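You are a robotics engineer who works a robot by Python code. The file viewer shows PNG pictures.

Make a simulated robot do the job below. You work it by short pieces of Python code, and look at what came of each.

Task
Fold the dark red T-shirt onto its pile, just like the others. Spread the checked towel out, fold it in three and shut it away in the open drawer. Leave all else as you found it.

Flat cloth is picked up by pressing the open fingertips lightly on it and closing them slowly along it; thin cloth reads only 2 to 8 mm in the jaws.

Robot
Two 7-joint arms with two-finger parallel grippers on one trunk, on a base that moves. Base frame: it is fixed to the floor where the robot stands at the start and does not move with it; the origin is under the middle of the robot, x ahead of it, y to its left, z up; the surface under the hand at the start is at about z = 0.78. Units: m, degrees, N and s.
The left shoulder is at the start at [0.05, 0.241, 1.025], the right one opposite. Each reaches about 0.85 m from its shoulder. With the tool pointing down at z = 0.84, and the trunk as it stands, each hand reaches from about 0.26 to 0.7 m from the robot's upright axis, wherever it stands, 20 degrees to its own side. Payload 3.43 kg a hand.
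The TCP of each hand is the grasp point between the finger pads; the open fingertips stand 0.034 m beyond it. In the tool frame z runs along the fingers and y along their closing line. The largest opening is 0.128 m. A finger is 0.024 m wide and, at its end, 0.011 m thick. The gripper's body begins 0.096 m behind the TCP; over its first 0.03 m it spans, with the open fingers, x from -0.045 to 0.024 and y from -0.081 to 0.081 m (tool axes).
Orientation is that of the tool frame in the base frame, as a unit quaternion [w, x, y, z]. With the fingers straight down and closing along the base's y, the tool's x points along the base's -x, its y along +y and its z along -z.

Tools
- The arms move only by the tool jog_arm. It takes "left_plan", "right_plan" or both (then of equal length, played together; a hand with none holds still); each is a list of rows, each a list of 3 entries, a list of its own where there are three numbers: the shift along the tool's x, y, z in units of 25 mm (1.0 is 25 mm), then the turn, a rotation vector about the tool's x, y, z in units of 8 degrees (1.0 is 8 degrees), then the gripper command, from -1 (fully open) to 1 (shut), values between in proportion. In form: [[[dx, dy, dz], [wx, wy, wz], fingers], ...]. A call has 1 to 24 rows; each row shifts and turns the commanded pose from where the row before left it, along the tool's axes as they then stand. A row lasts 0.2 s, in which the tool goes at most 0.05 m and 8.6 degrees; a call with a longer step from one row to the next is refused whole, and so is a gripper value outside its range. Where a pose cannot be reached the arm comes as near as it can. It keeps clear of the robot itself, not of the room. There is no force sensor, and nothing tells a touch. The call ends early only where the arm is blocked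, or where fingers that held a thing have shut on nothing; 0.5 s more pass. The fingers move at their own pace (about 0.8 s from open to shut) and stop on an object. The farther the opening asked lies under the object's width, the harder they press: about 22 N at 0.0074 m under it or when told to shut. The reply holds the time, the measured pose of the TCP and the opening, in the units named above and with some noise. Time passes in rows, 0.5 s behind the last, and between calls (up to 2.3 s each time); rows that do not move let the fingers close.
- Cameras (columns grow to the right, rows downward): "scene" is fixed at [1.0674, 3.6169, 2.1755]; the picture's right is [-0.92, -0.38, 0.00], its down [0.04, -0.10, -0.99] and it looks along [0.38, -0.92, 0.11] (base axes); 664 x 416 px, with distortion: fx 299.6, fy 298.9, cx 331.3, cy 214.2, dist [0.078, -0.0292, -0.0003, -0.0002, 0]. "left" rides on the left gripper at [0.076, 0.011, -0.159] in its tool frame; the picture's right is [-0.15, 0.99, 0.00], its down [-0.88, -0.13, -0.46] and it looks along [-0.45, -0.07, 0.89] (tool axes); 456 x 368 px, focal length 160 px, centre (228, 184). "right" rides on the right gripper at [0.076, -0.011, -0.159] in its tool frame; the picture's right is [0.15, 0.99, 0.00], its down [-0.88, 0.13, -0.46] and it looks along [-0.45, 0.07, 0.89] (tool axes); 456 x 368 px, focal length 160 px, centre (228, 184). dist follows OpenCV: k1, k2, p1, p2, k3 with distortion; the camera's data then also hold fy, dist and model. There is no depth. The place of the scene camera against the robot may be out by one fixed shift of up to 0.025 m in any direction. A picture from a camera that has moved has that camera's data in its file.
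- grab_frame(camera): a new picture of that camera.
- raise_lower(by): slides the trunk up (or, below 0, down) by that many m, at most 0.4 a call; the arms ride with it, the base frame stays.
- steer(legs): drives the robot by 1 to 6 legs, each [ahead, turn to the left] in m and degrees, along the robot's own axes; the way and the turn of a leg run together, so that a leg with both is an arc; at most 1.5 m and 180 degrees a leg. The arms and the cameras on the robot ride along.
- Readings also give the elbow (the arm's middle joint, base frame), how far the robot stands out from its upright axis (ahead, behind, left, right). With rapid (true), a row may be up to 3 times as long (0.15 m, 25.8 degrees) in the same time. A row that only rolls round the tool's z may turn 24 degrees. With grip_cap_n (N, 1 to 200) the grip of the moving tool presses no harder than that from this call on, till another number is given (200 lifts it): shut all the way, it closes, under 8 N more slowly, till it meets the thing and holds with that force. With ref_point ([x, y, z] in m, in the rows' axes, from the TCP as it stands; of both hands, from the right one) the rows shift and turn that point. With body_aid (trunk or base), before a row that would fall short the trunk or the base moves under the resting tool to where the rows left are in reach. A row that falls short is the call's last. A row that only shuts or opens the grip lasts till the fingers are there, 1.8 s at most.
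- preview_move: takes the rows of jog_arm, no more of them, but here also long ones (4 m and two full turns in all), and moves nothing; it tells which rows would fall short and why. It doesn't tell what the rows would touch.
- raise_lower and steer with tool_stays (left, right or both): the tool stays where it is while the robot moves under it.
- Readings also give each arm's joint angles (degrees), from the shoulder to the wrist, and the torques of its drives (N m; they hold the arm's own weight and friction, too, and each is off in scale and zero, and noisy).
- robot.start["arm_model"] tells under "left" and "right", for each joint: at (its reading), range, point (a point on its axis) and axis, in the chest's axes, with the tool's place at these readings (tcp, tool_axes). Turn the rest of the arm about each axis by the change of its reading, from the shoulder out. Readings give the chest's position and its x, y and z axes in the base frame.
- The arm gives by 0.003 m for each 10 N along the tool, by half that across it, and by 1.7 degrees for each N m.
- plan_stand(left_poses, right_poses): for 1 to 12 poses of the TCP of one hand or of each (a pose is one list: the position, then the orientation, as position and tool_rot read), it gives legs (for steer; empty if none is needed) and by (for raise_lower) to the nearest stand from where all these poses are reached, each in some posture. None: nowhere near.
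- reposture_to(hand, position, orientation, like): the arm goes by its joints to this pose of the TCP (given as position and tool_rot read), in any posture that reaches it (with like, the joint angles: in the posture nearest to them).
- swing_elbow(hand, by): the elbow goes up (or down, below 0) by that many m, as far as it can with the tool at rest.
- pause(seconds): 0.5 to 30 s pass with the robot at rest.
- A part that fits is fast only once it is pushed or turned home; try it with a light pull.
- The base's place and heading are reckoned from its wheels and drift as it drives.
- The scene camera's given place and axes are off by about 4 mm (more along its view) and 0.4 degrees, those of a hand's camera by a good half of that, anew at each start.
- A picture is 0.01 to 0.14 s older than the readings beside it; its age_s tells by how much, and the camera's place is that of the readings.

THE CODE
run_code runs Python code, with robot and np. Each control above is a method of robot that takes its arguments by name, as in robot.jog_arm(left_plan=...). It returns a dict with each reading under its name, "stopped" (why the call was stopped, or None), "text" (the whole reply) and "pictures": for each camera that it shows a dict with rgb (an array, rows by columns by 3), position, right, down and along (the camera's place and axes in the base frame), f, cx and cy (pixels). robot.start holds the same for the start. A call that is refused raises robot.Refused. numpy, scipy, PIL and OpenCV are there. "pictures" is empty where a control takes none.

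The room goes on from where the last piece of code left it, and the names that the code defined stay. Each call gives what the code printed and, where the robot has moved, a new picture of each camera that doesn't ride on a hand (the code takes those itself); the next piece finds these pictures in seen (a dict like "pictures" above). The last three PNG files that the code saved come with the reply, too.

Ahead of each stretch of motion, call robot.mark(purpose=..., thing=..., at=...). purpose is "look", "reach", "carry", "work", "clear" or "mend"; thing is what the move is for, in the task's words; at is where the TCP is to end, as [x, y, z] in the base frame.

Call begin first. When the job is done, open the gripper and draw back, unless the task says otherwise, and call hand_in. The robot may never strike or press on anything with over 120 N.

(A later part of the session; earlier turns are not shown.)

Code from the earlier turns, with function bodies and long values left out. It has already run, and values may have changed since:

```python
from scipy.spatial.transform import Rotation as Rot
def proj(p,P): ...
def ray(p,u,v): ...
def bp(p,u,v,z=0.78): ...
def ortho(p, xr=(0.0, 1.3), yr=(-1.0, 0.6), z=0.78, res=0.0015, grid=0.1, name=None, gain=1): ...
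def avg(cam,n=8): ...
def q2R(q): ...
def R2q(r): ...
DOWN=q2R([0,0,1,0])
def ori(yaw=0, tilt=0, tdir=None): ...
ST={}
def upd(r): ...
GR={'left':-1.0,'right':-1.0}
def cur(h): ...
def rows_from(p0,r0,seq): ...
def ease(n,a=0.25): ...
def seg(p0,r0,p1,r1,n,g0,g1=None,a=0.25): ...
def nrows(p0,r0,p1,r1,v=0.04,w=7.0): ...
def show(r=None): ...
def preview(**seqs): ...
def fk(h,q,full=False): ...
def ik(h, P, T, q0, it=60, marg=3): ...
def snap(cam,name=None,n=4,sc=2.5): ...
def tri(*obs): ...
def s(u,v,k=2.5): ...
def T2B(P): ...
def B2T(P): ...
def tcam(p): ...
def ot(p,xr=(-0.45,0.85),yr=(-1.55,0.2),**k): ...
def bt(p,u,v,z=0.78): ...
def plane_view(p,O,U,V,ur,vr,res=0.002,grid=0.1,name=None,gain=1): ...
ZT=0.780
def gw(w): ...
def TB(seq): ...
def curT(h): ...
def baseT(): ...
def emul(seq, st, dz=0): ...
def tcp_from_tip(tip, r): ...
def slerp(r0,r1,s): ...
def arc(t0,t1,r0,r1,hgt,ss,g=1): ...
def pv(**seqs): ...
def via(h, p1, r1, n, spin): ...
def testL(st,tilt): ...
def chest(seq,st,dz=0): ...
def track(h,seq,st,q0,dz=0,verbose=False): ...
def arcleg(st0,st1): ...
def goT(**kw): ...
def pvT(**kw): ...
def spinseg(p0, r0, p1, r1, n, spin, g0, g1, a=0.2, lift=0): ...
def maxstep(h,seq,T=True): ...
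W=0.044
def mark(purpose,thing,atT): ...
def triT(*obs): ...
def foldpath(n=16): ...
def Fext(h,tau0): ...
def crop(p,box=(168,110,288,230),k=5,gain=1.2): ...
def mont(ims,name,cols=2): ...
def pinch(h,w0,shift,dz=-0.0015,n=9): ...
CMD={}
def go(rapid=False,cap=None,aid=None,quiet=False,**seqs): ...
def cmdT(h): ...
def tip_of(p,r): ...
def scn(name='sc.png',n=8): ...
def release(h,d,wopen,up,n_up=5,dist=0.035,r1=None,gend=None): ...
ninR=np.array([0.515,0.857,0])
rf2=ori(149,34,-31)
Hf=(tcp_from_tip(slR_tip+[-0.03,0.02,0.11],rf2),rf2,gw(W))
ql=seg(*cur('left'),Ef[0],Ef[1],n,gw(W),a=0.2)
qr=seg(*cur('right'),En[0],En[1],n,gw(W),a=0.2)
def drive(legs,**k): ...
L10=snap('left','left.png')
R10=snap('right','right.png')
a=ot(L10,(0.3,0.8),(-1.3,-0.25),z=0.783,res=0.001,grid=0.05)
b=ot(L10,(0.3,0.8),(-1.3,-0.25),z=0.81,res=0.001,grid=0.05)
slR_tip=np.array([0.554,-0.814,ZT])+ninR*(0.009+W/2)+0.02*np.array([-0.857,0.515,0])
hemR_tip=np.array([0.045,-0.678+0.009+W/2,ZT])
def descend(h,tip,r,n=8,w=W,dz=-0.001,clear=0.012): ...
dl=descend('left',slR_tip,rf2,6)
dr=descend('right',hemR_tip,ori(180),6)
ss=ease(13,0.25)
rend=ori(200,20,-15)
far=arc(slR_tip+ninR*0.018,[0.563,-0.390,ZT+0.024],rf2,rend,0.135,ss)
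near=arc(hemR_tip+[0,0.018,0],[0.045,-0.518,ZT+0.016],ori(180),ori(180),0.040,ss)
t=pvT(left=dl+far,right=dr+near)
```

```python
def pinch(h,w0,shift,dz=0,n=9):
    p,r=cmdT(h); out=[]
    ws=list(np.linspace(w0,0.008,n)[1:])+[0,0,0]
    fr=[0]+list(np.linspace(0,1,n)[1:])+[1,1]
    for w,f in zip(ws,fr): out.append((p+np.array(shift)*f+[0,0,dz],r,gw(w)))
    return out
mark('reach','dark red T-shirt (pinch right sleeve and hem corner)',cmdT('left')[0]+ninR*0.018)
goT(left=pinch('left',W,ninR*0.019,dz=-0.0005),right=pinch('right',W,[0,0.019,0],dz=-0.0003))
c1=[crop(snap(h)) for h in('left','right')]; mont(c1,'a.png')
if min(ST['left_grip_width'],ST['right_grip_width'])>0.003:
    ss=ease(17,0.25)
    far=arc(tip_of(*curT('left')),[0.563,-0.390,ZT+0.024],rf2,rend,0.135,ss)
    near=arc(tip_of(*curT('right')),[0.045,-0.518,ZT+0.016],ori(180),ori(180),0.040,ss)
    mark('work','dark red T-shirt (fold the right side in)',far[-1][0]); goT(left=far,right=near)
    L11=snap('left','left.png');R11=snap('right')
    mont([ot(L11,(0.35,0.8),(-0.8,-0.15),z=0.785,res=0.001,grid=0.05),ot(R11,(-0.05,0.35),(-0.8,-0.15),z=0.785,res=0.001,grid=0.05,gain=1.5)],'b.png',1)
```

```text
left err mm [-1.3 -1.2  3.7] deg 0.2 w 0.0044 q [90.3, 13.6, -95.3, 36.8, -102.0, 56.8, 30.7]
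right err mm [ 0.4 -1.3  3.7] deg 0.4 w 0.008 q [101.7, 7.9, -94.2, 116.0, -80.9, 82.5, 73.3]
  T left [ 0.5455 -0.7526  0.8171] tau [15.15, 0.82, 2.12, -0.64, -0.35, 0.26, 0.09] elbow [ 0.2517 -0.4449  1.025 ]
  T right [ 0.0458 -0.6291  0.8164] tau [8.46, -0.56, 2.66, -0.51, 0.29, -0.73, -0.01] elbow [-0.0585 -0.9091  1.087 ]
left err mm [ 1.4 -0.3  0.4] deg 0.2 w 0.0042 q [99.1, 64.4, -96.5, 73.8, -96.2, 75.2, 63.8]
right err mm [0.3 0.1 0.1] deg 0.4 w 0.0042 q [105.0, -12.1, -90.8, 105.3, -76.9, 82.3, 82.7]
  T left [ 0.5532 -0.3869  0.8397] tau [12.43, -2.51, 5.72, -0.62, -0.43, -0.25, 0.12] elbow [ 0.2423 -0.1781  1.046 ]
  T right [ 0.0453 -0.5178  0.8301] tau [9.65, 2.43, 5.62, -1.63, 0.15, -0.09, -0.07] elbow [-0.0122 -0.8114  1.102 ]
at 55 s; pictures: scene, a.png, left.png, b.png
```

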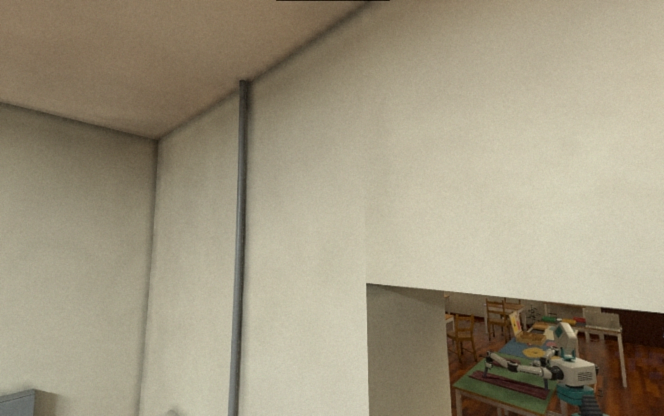

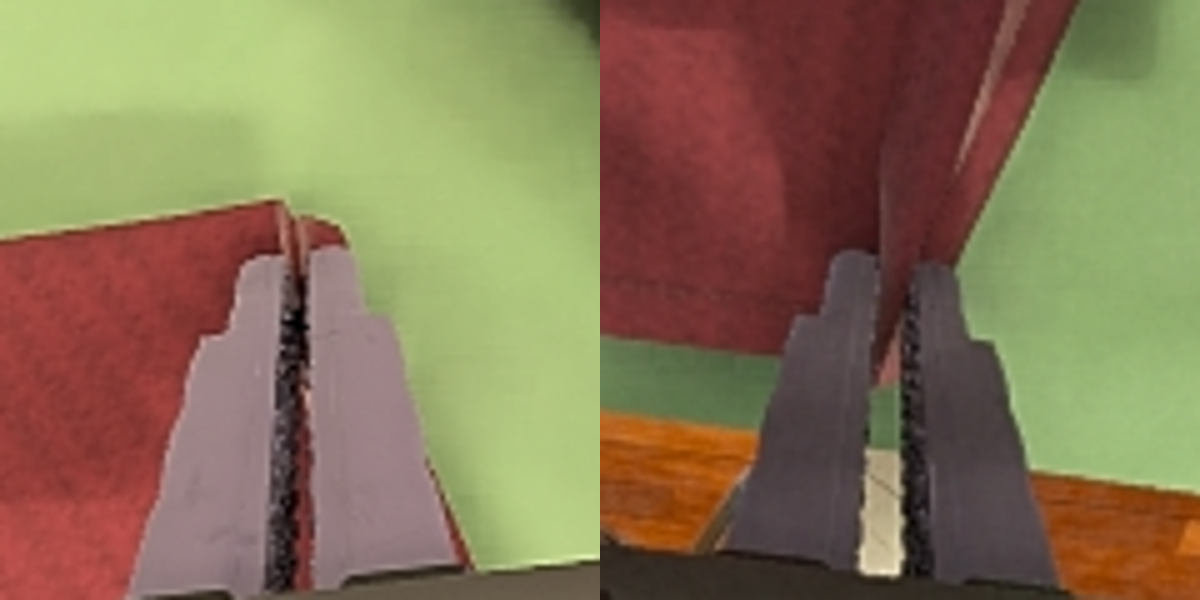

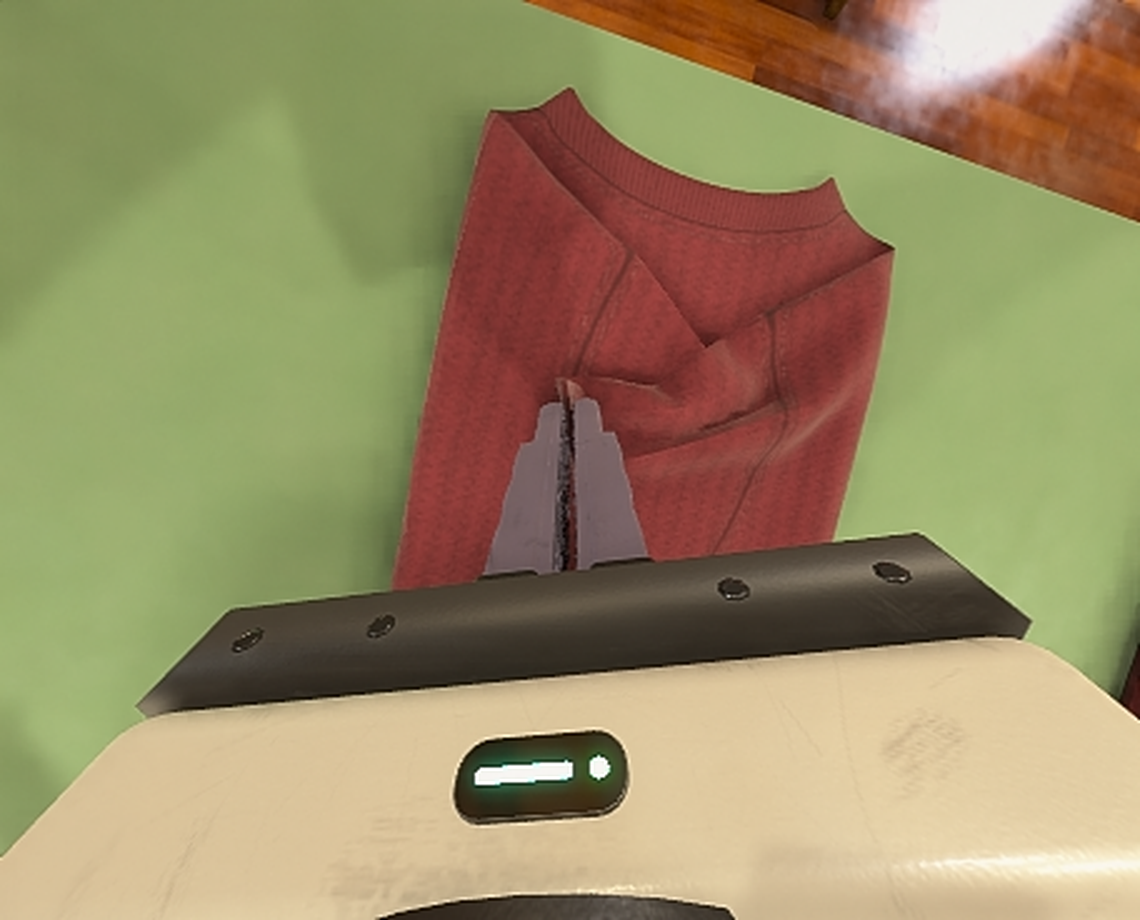

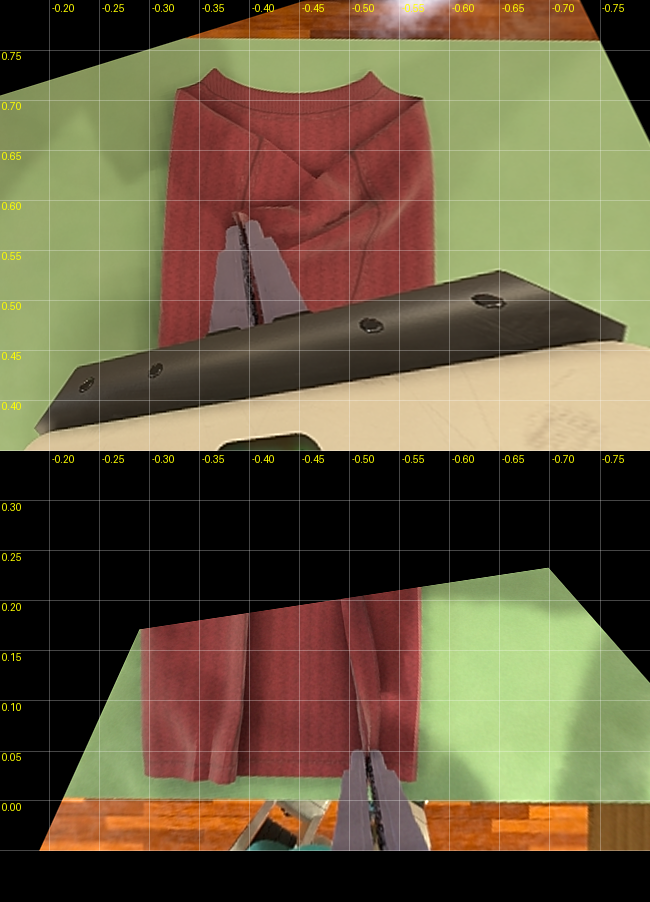

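```python
p,r=cmdT('right');t=tip_of(p,r)
nr=[(p,r,gw(0.022))]
for dy,dx,ti,dz in[(0.008,0,2,-0.001),(0.018,0.002,4,-0.002),(0.030,0.005,7,-0.002),(0.042,0.008,10,-0.001),(0.052,0.011,12,0.002),(0.058,0.014,13,0.012)]:
    rr=ori(180,ti,100); nr.append((tcp_from_tip(t+[dx,dy,dz],rr),rr,gw(0.034)))
nr+=seg(nr[-1][0],nr[-1][1],p+[0.12,-0.06,0.17],ori(180),8,gw(0.034),gw(W))
p,r=cmdT('left');t=tip_of(p,r); d=np.array([np.cos(np.radians(110)),np.sin(np.radians(110)),0]); rs=ori(200,14,20)
fl=[(p,r,gw(0.02))]
for k,(ds,z) in enumerate([(0.003,0.021),(0.012,0.018),(0.028,0.016),(0.046,0.016),(0.064,0.016),(0.080,0.018),(0.092,0.028)]):
    rr=slerp(r,rs,(k+1)/3); tt=t+d*ds; tt[2]=ZT+z; fl.append((tcp_from_tip(tt,rr),rr,gw(0.03)))
fl+=seg(fl[-1][0],rs,np.array([0.44,-0.36,0.99]),ori(195,12,0),7,gw(0.03),gw(W))
t=pvT(left=fl,right=nr);print(t)
if 'every' in t:
    mark('clear','dark red T-shirt',fl[-1][0]); goT(left=fl,right=nr)
    L12=snap('left','left.png');R12=snap('right','right.png')
    mont([ot(L12,(0.3,0.8),(-0.8,-0.15),z=0.785,res=0.001,grid=0.05),ot(R12,(-0.05,0.45),(-0.8,-0.15),z=0.785,res=0.001,grid=0.05,gain=1.5)],'b.png',1)
```

```text
every row is in reach
left err mm [ 1.5 -0.6  1. ] deg 0.3 w 0.0433 q [117.9, 67.9, -90.6, 86.8, -90.5, 108.6, 65.7]
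right err mm [ 0.4 -0.2  0.1] deg 0.3 w 0.043 q [118.2, -12.7, -82.1, 67.2, -64.6, 101.2, 50.7]
  T left [ 0.4416 -0.36    0.991 ] tau [10.39, -5.58, 5.32, -0.54, -0.26, -0.06, 0.07] elbow [ 0.221  -0.1537  1.089 ]
  T right [ 0.1654 -0.5781  1.0001] tau [12.38, 4.45, 4.5, -2.17, -0.03, -0.09, -0.02] elbow [-0.033  -0.7943  1.169 ]
at 62 s; pictures: scene, left.png, right.png, b.png
```

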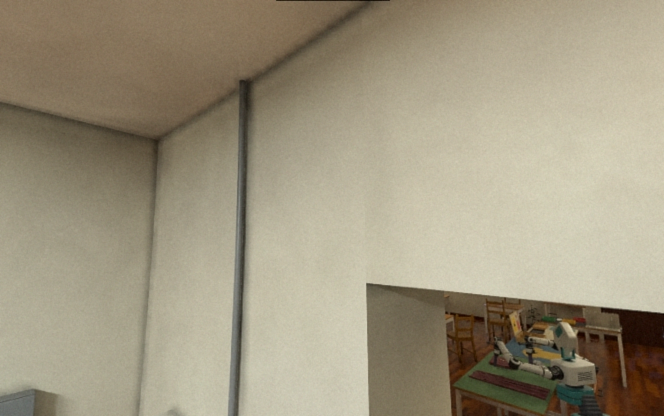

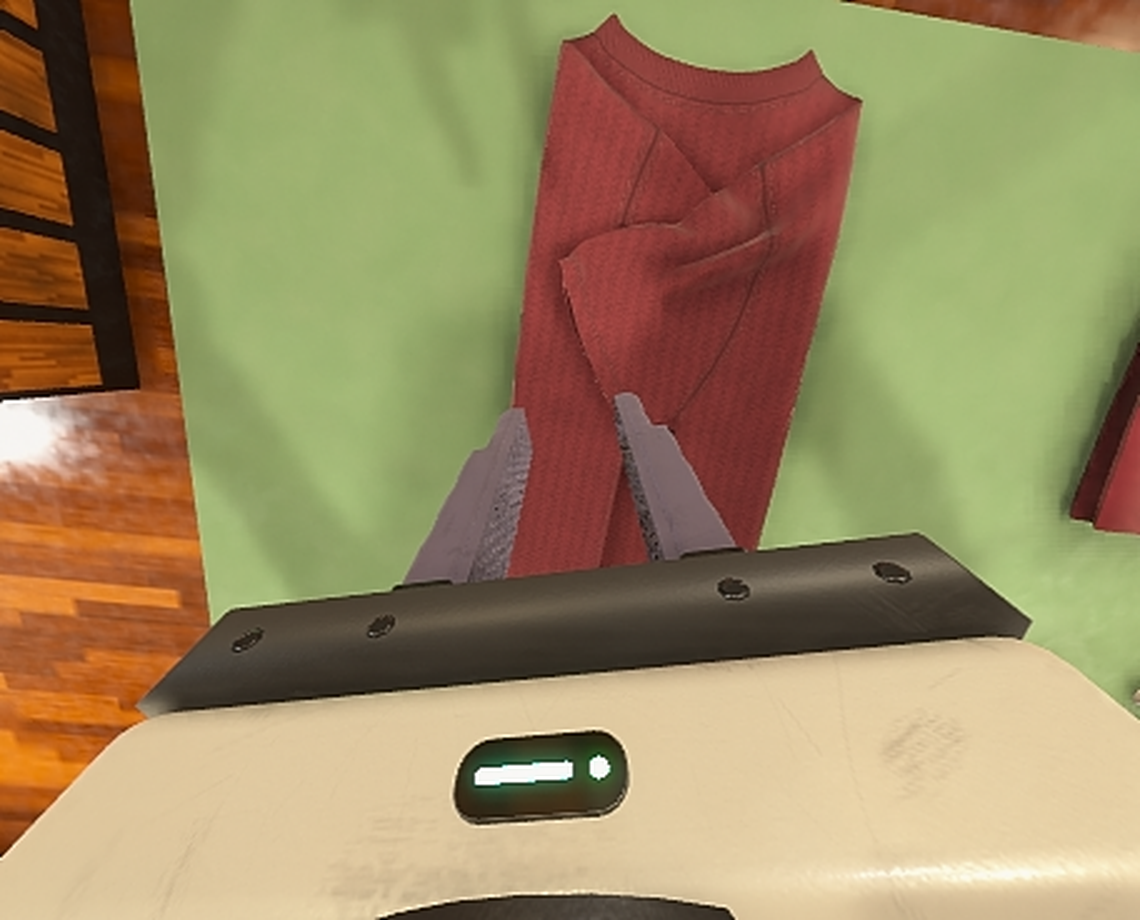

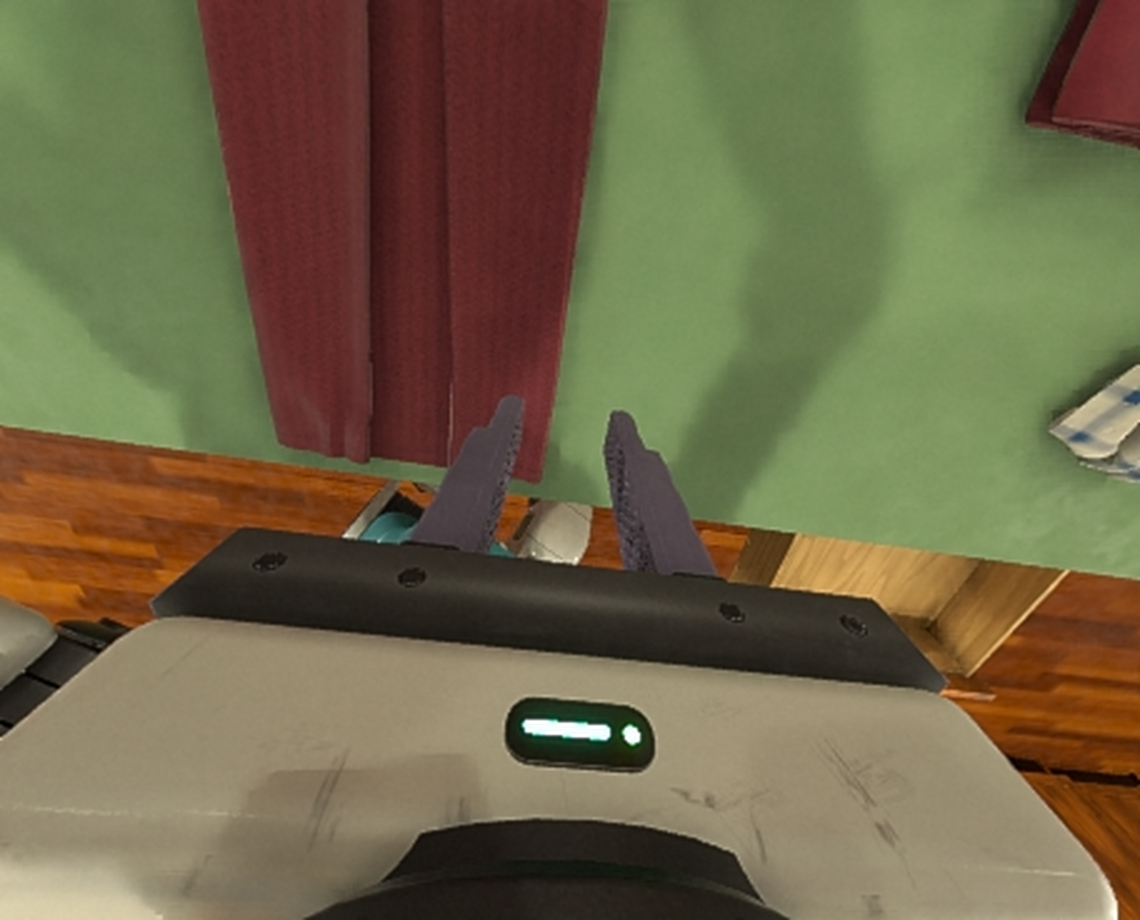

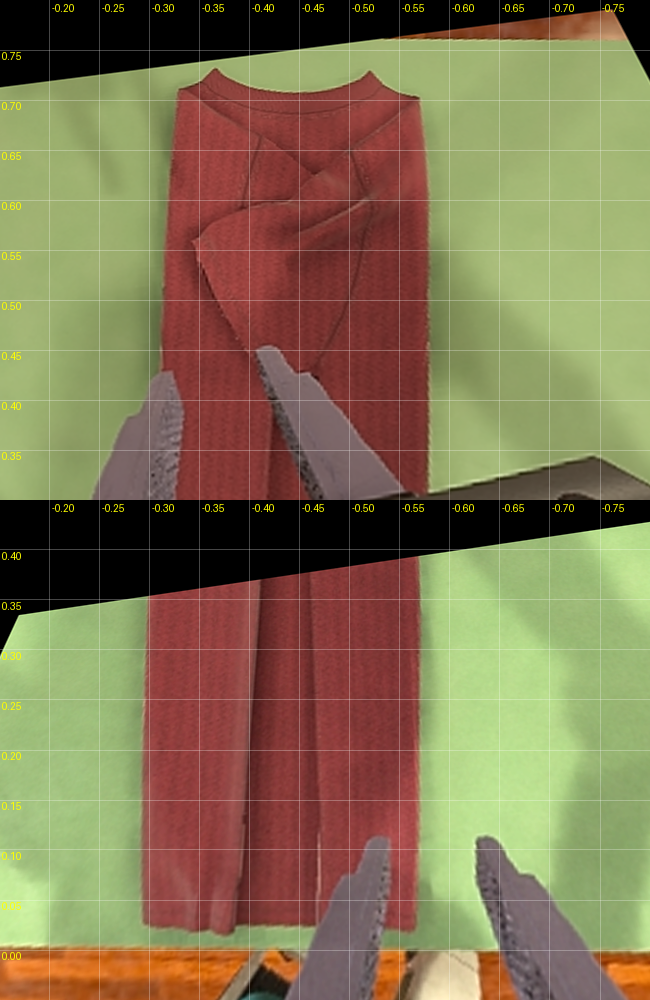

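```python
CMD.clear()
def ori2(yaw,*leans):
    r=Rot.from_euler('z',yaw,degrees=True)*DOWN
    for t,d in leans: r=Rot.from_rotvec(np.array([np.sin(np.radians(d)),-np.cos(np.radians(d)),0])*np.radians(t))*r
    return r
def halfposes(pts):
    # pts: (x,h,forward lean)
    Lq=[];Rq=[]
    for x,h,f in pts:
        rl=ori2(90,(13,-90),(f,0)); rr=ori2(270,(13,90),(f,0))
        Lq.append((tcp_from_tip([x,-0.326,ZT+h],rl),rl,1)); Rq.append((tcp_from_tip([x,-0.534,ZT+h],rr),rr,1))
    return Lq,Rq
pts=[(0.055,0.09,0),(0.055,0,0),(0.075,0,0),(0.08,0.1,0),(0.085,0.2,0),(0.10,0.30,0),(0.2,0.27,0),(0.3,0.22,5),(0.4,0.15,12),(0.49,0.025,22),(0.56,0.02,36)]
Lq,Rq=halfposes(pts)
for st in[(-0.208,-0.494,6),(-0.227,-0.489,6),(-0.22,-0.435,0)]:
    A=emul(Lq,st);B=emul(Rq,st)
    A=seg(*cur('left'),A[0][0],A[0][1],6,1,a=0)+A[1:];B=seg(*cur('right'),B[0][0],B[0][1],6,1,a=0)+B[1:]
    print(st,pv(left=A,right=B))
```

```text
(-0.208, -0.494, 6) every row is in reach
(-0.227, -0.489, 6) every row is in reach
(-0.22, -0.435, 0) every row is in reach
at 62 s; pictures: scene
```

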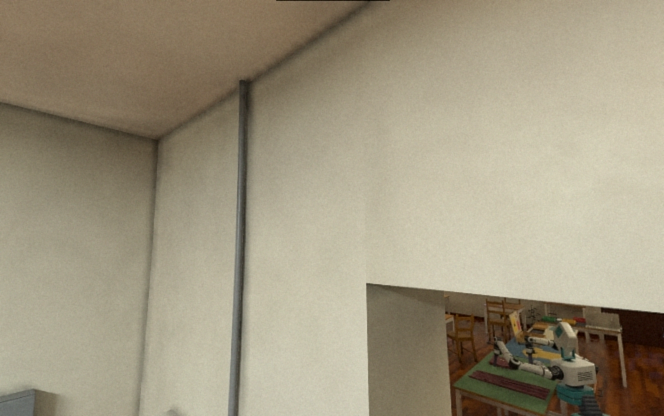

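```python
mark('reach','dark red T-shirt (hem)',Lq[0][0])
drive([[0,39.5]])
WH=0.05
n=15
ql=seg(*curT('left'),Lq[0][0],Lq[0][1],n,gw(W),gw(WH),a=0.15); qr=seg(*curT('right'),Rq[0][0],Rq[0][1],n,gw(W),gw(WH),a=0.15)
print(maxstep('left',ql),maxstep('right',qr)); t=pvT(left=ql,right=qr); print(t)
if 'every' in t and max(maxstep('left',ql)[1],maxstep('right',qr)[1])<8.6:
    goT(left=ql,right=qr); L13=snap('left','left.png');R13=snap('right','right.png')
    mont([ot(L13,(-0.05,0.45),(-0.7,-0.1),z=0.784,res=0.001,grid=0.05),ot(R13,(-0.05,0.45),(-0.8,-0.2),z=0.784,res=0.001,grid=0.05,gain=1.5)],'b.png',2)
```

```text
stopped None base [-0.208 -0.493  5.35 ] out [0.52, 0.28, 0.58, 0.3]
(np.float64(0.0285229492249154), np.float64(10.743586161376943)) (np.float64(0.018692262969906236), np.float64(3.912131590225383))
every row is in reach
at 64 s; pictures: scene
```

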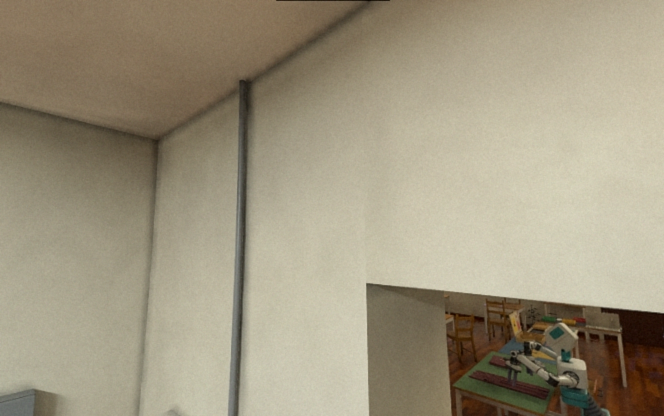

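```python
n=19
ql=seg(*curT('left'),Lq[0][0],Lq[0][1],n,gw(W),gw(WH),a=0.12); qr=seg(*curT('right'),Rq[0][0],Rq[0][1],n,gw(W),gw(WH),a=0.15)
print(maxstep('left',ql),min(np.linalg.norm(a[0]-b[0]) for a,b in zip(ql,qr))); t=pvT(left=ql,right=qr); print(t)
if 'every' in t:
    goT(left=ql,right=qr); L13=snap('left','left.png');R13=snap('right','right.png')
    mont([ot(L13,(-0.05,0.45),(-0.7,-0.1),z=0.784,res=0.001,grid=0.05),ot(R13,(-0.05,0.45),(-0.8,-0.2),z=0.784,res=0.001,grid=0.05,gain=1.5)],'b.png',2)
```

```text
(np.float64(0.02198370392157874), np.float64(8.280483738384557)) 0.22329667169538286
every row is in reach
left err mm [-0.1  0.2 -0.6] deg 0.4 w 0.0493 q [107.8, 57.4, -82.0, 137.0, -63.6, 85.8, -13.2]
right err mm [-0.7  0.5  0.4] deg 0.2 w 0.0491 q [99.4, 37.5, -71.2, 137.9, -70.8, 88.2, 18.9]
  T left [ 0.0549 -0.3182  0.9052] tau [8.07, -1.48, 4.15, -2.21, -0.03, -0.3, 0.14] elbow [-0.0325  0.0172  1.084 ]
  T right [ 0.0541 -0.5414  0.9062] tau [9.35, -0.73, 3.85, -2.9, 0.06, -0.17, 0.0] elbow [ 0.1336 -0.877   1.074 ]
at 68 s; pictures: scene, left.png, right.png, b.png
```

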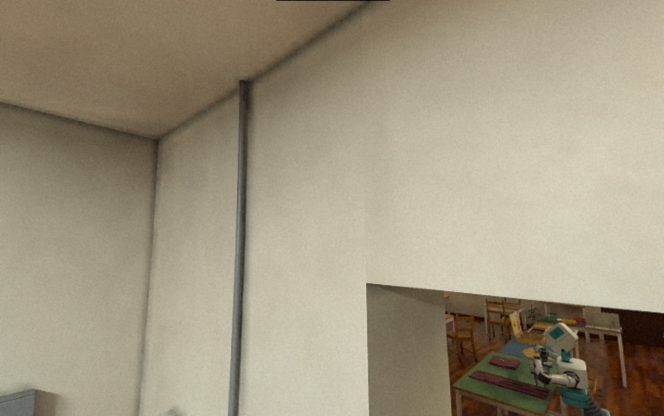

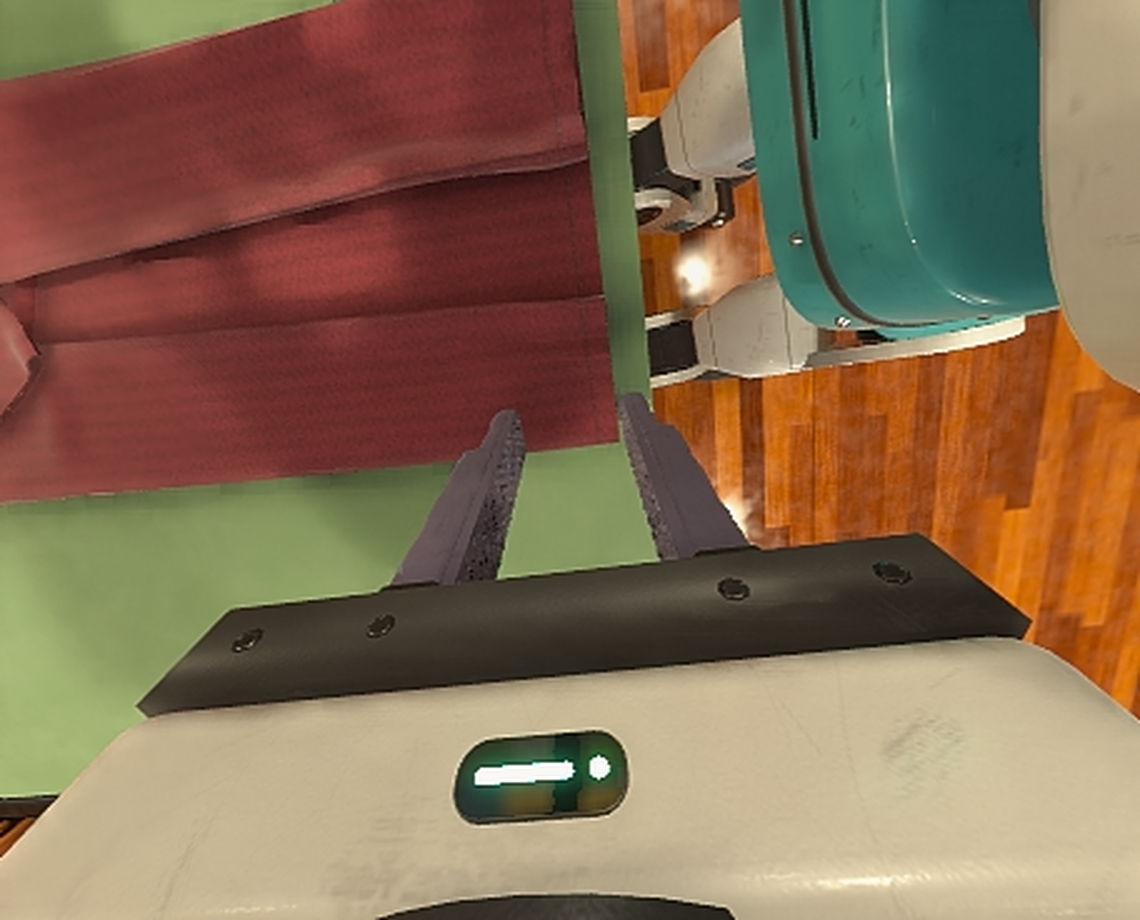

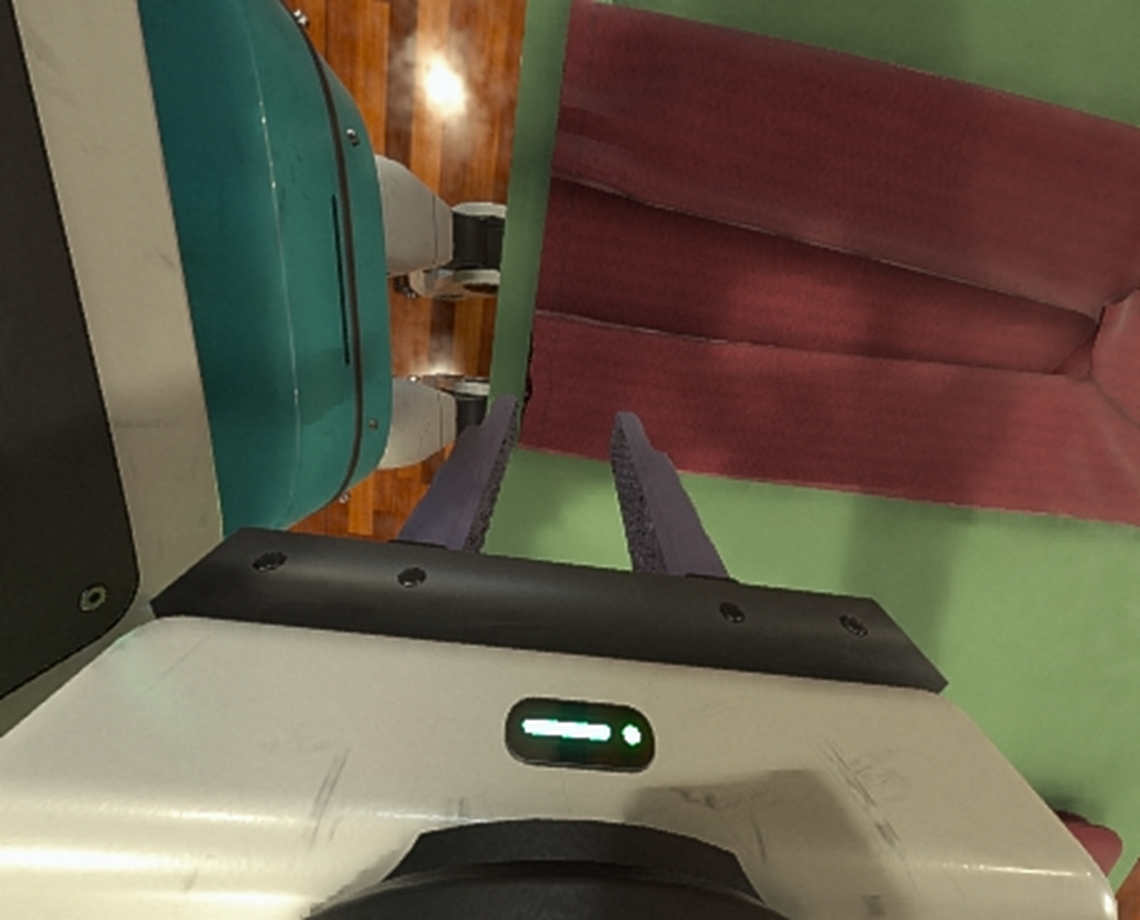

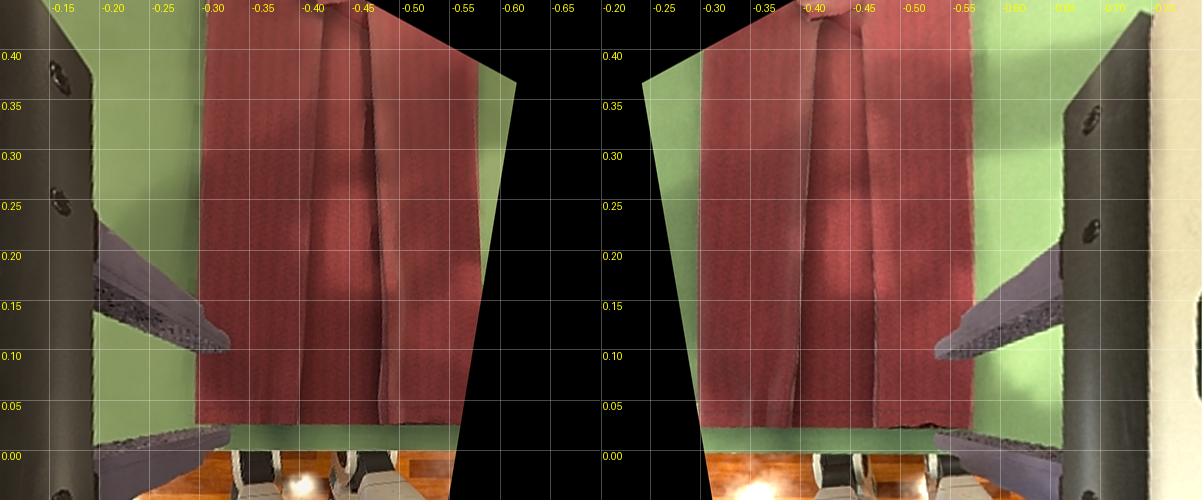

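```python
rl0=ori2(90,(13,-90));rr0=ori2(270,(13,90))
tl=np.array([0.061,-0.332,ZT]);tr=np.array([0.057,-0.537,ZT])
dl=descend('left',tl,rl0,5,WH,dz=0.001,clear=0.016);dr=descend('right',tr,rr0,5,WH,dz=0.001,clear=0.016)
mark('reach','dark red T-shirt (hem)',dl[-1][0]); goT(left=dl,right=dr)
c0=[crop(snap(h)) for h in('left','right')]
print([tip_of(*curT(h)) for h in('left','right')])
goT(left=pinch('left',WH,[0.018,0,0],n=10),right=pinch('right',WH,[0.018,0,0],n=10))
mont(c0+[crop(snap(h)) for h in('left','right')],'a.png')
```

```text
left err mm [ 0.  -0.4  2.9] deg 0.3 w 0.0493 q [97.8, 56.9, -92.0, 140.1, -80.9, 77.2, -12.9]
right err mm [-0.3  0.8  3. ] deg 0.1 w 0.0489 q [89.3, 39.7, -82.9, 142.5, -89.1, 82.2, 18.7]
  T left [ 0.0612 -0.3247  0.8197] tau [7.22, -1.49, 2.82, -0.45, -0.27, 0.05, 0.1] elbow [-0.0217  0.0168  1.049 ]
  T right [ 0.0564 -0.544   0.8198] tau [7.47, -0.65, 1.55, -0.55, 0.01, 0.05, -0.02] elbow [ 0.1328 -0.8868  1.024 ]
[array([ 0.0611, -0.3322,  0.7839]), array([ 0.0565, -0.5364,  0.784 ])]
left err mm [-0.5  0.1  2.9] deg 0.2 w 0.0088 q [97.2, 56.1, -91.8, 136.7, -80.8, 77.2, -15.2]
right err mm [-1.4  0.8  3.3] deg 0.4 w 0.0053 q [88.9, 41.0, -82.6, 139.8, -88.9, 82.1, 14.4]
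  T left [ 0.0785 -0.3245  0.8197] tau [7.46, -0.45, 3.11, -0.87, -0.81, 0.14, 0.11] elbow [-0.0176  0.014   1.047 ]
  T right [ 0.0734 -0.5443  0.8201] tau [8.17, -0.17, 1.84, -1.4, -0.33, 0.25, 0.03] elbow [ 0.1294 -0.8922  1.022 ]
at 73 s; pictures: scene, a.png
```

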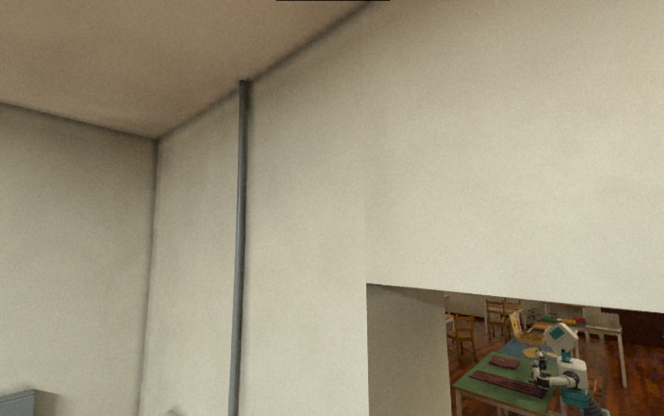

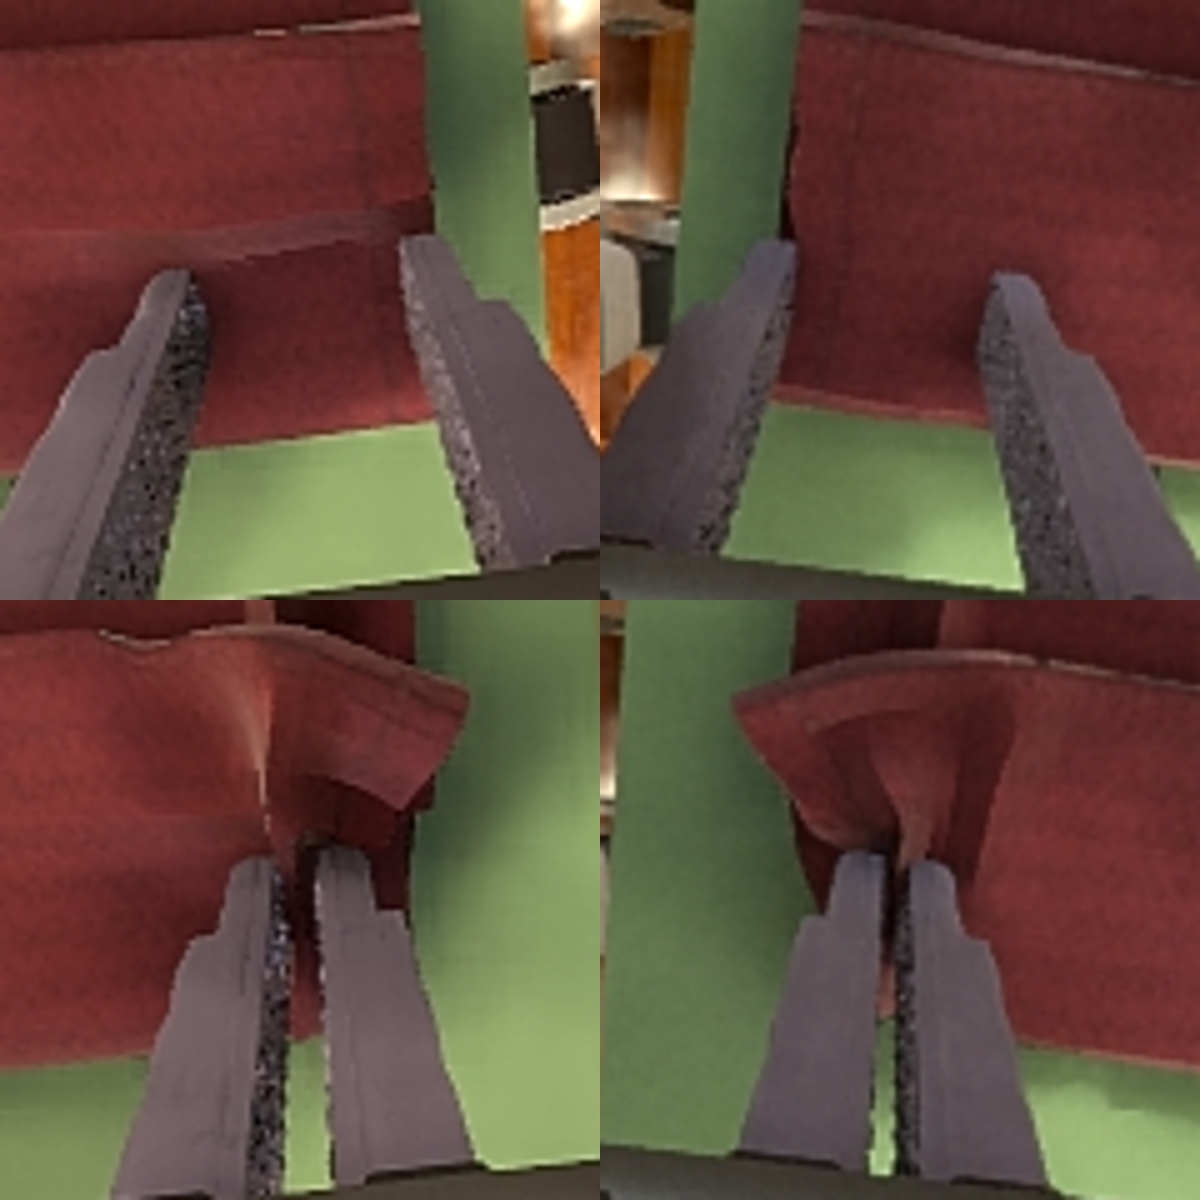

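```python
def path2(pts,n,a=0.2,yl=-0.332,yr=-0.537):
    # smooth path through (x,h,lean) points, for both hands
    from scipy.interpolate import PchipInterpolator
    pts=np.array(pts,float); d=np.r_[0,np.cumsum(np.linalg.norm(np.diff(pts[:,:2],axis=0),axis=1))]
    f=PchipInterpolator(d/d[-1],pts); Lq=[];Rq=[]
    for s_ in ease(n,a):
        x,h,fw=f(s_); rl=ori2(90,(13,-90),(fw,0)); rr=ori2(270,(13,90),(fw,0))
        Lq.append((tcp_from_tip([x,yl,ZT+h],rl),rl,1)); Rq.append((tcp_from_tip([x-0.004,yr,ZT+h],rr),rr,1))
    return Lq,Rq
ql,qr=path2([(0.079,0.002,0),(0.082,0.07,0),(0.085,0.14,0)],7)
mark('work','dark red T-shirt (fold in half)',tcp_from_tip([0.49,-0.332,ZT+0.025],rl0))
goT(left=ql,right=qr); L14=snap('left','left.png');R14=snap('right','right.png');scn();
```

```text
left err mm [-0.4  0.  -0. ] deg 0.2 w 0.0088 q [112.1, 52.2, -79.6, 126.4, -58.3, 90.9, -16.0]
right err mm [-0.6  0.1  0.6] deg 0.3 w 0.0048 q [103.7, 37.9, -67.4, 129.1, -64.1, 93.3, 12.4]
  T left [ 0.0846 -0.3244  0.9558] tau [8.77, -2.16, 4.23, -1.96, -0.09, -0.19, 0.12] elbow [-0.0161  0.0007  1.107 ]
  T right [ 0.0804 -0.5448  0.9564] tau [9.52, -0.01, 4.01, -3.1, 0.01, -0.21, -0.04] elbow [ 0.1273 -0.8802  1.094 ]
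at 76 s; pictures: scene, left.png, right.png, sc.png
```

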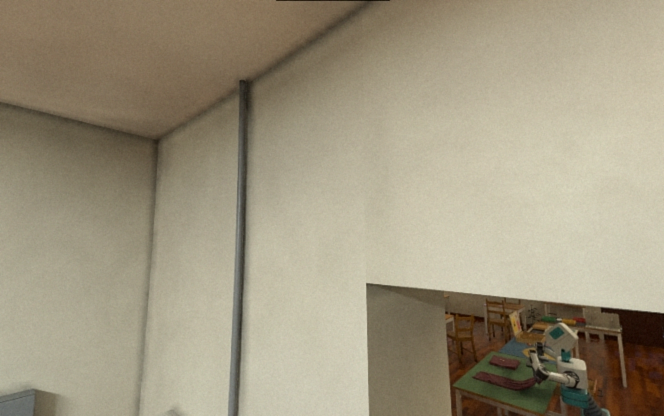

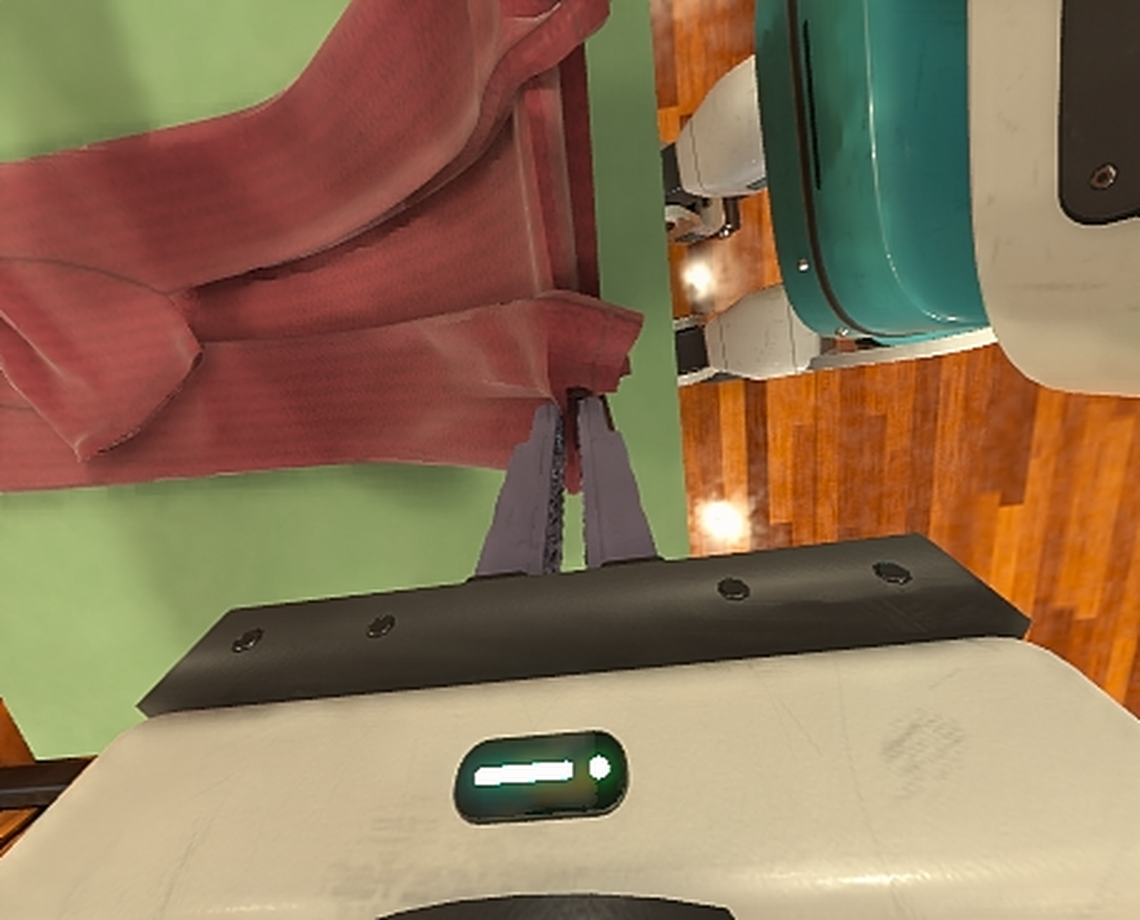

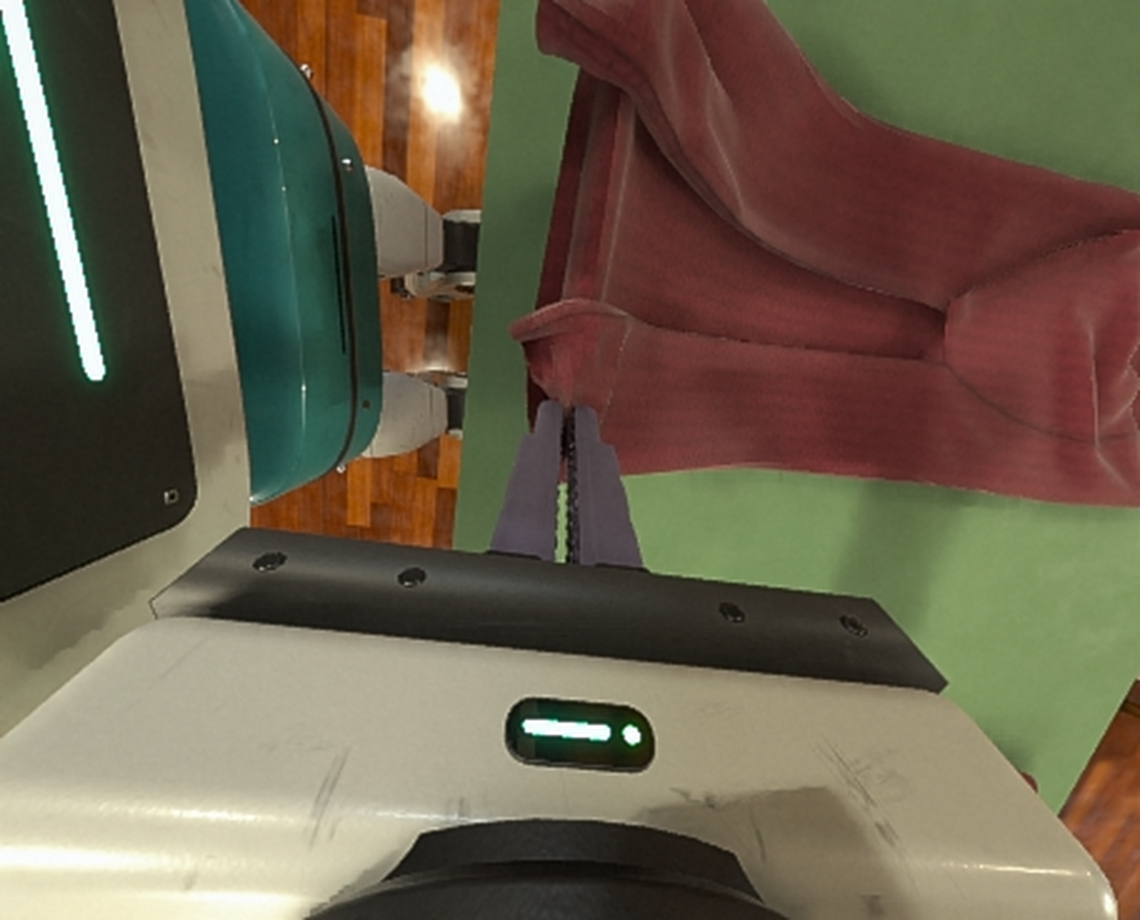

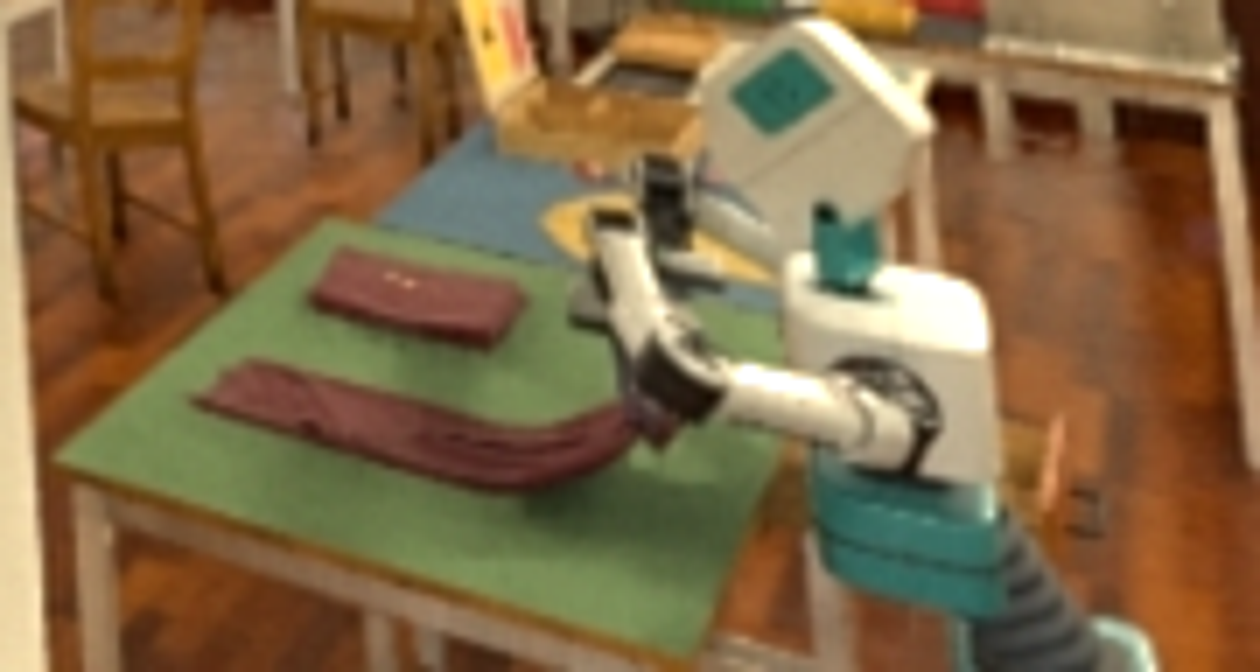

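```python
ql,qr=path2([(0.085,0.14,0),(0.092,0.24,0),(0.115,0.30,0),(0.17,0.295,0)],9)
t=pvT(left=ql,right=qr);print(t)
if 'every' in t:
    goT(left=ql,right=qr); L15=snap('left','left.png');R15=snap('right');scn()
    mont([ot(L15,(0.1,0.8),(-0.7,-0.1),z=0.784,res=0.001,grid=0.05),ot(R15,(0.1,0.8),(-0.8,-0.2),z=0.784,res=0.001,grid=0.05,gain=1.5)],'b.png',2)
```

```text
every row is in reach
left err mm [-0.4 -0.3 -0.5] deg 0.2 w 0.0088 q [128.8, 35.3, -84.9, 86.2, -49.3, 106.7, -31.8]
right err mm [-0.2  0.   0.2] deg 0.2 w 0.0048 q [124.6, 30.6, -74.9, 91.2, -52.9, 106.0, -9.8]
  T left [ 0.1698 -0.3248  1.1103] tau [11.29, -1.14, 4.83, -2.33, -0.06, -0.2, 0.17] elbow [ 0.0067 -0.0676  1.192 ]
  T right [ 0.1658 -0.5447  1.111 ] tau [10.81, -0.11, 4.16, -2.71, 0.02, -0.33, 0.05] elbow [ 0.1022 -0.8477  1.186 ]
at 78 s; pictures: scene, left.png, sc.png, b.png
```

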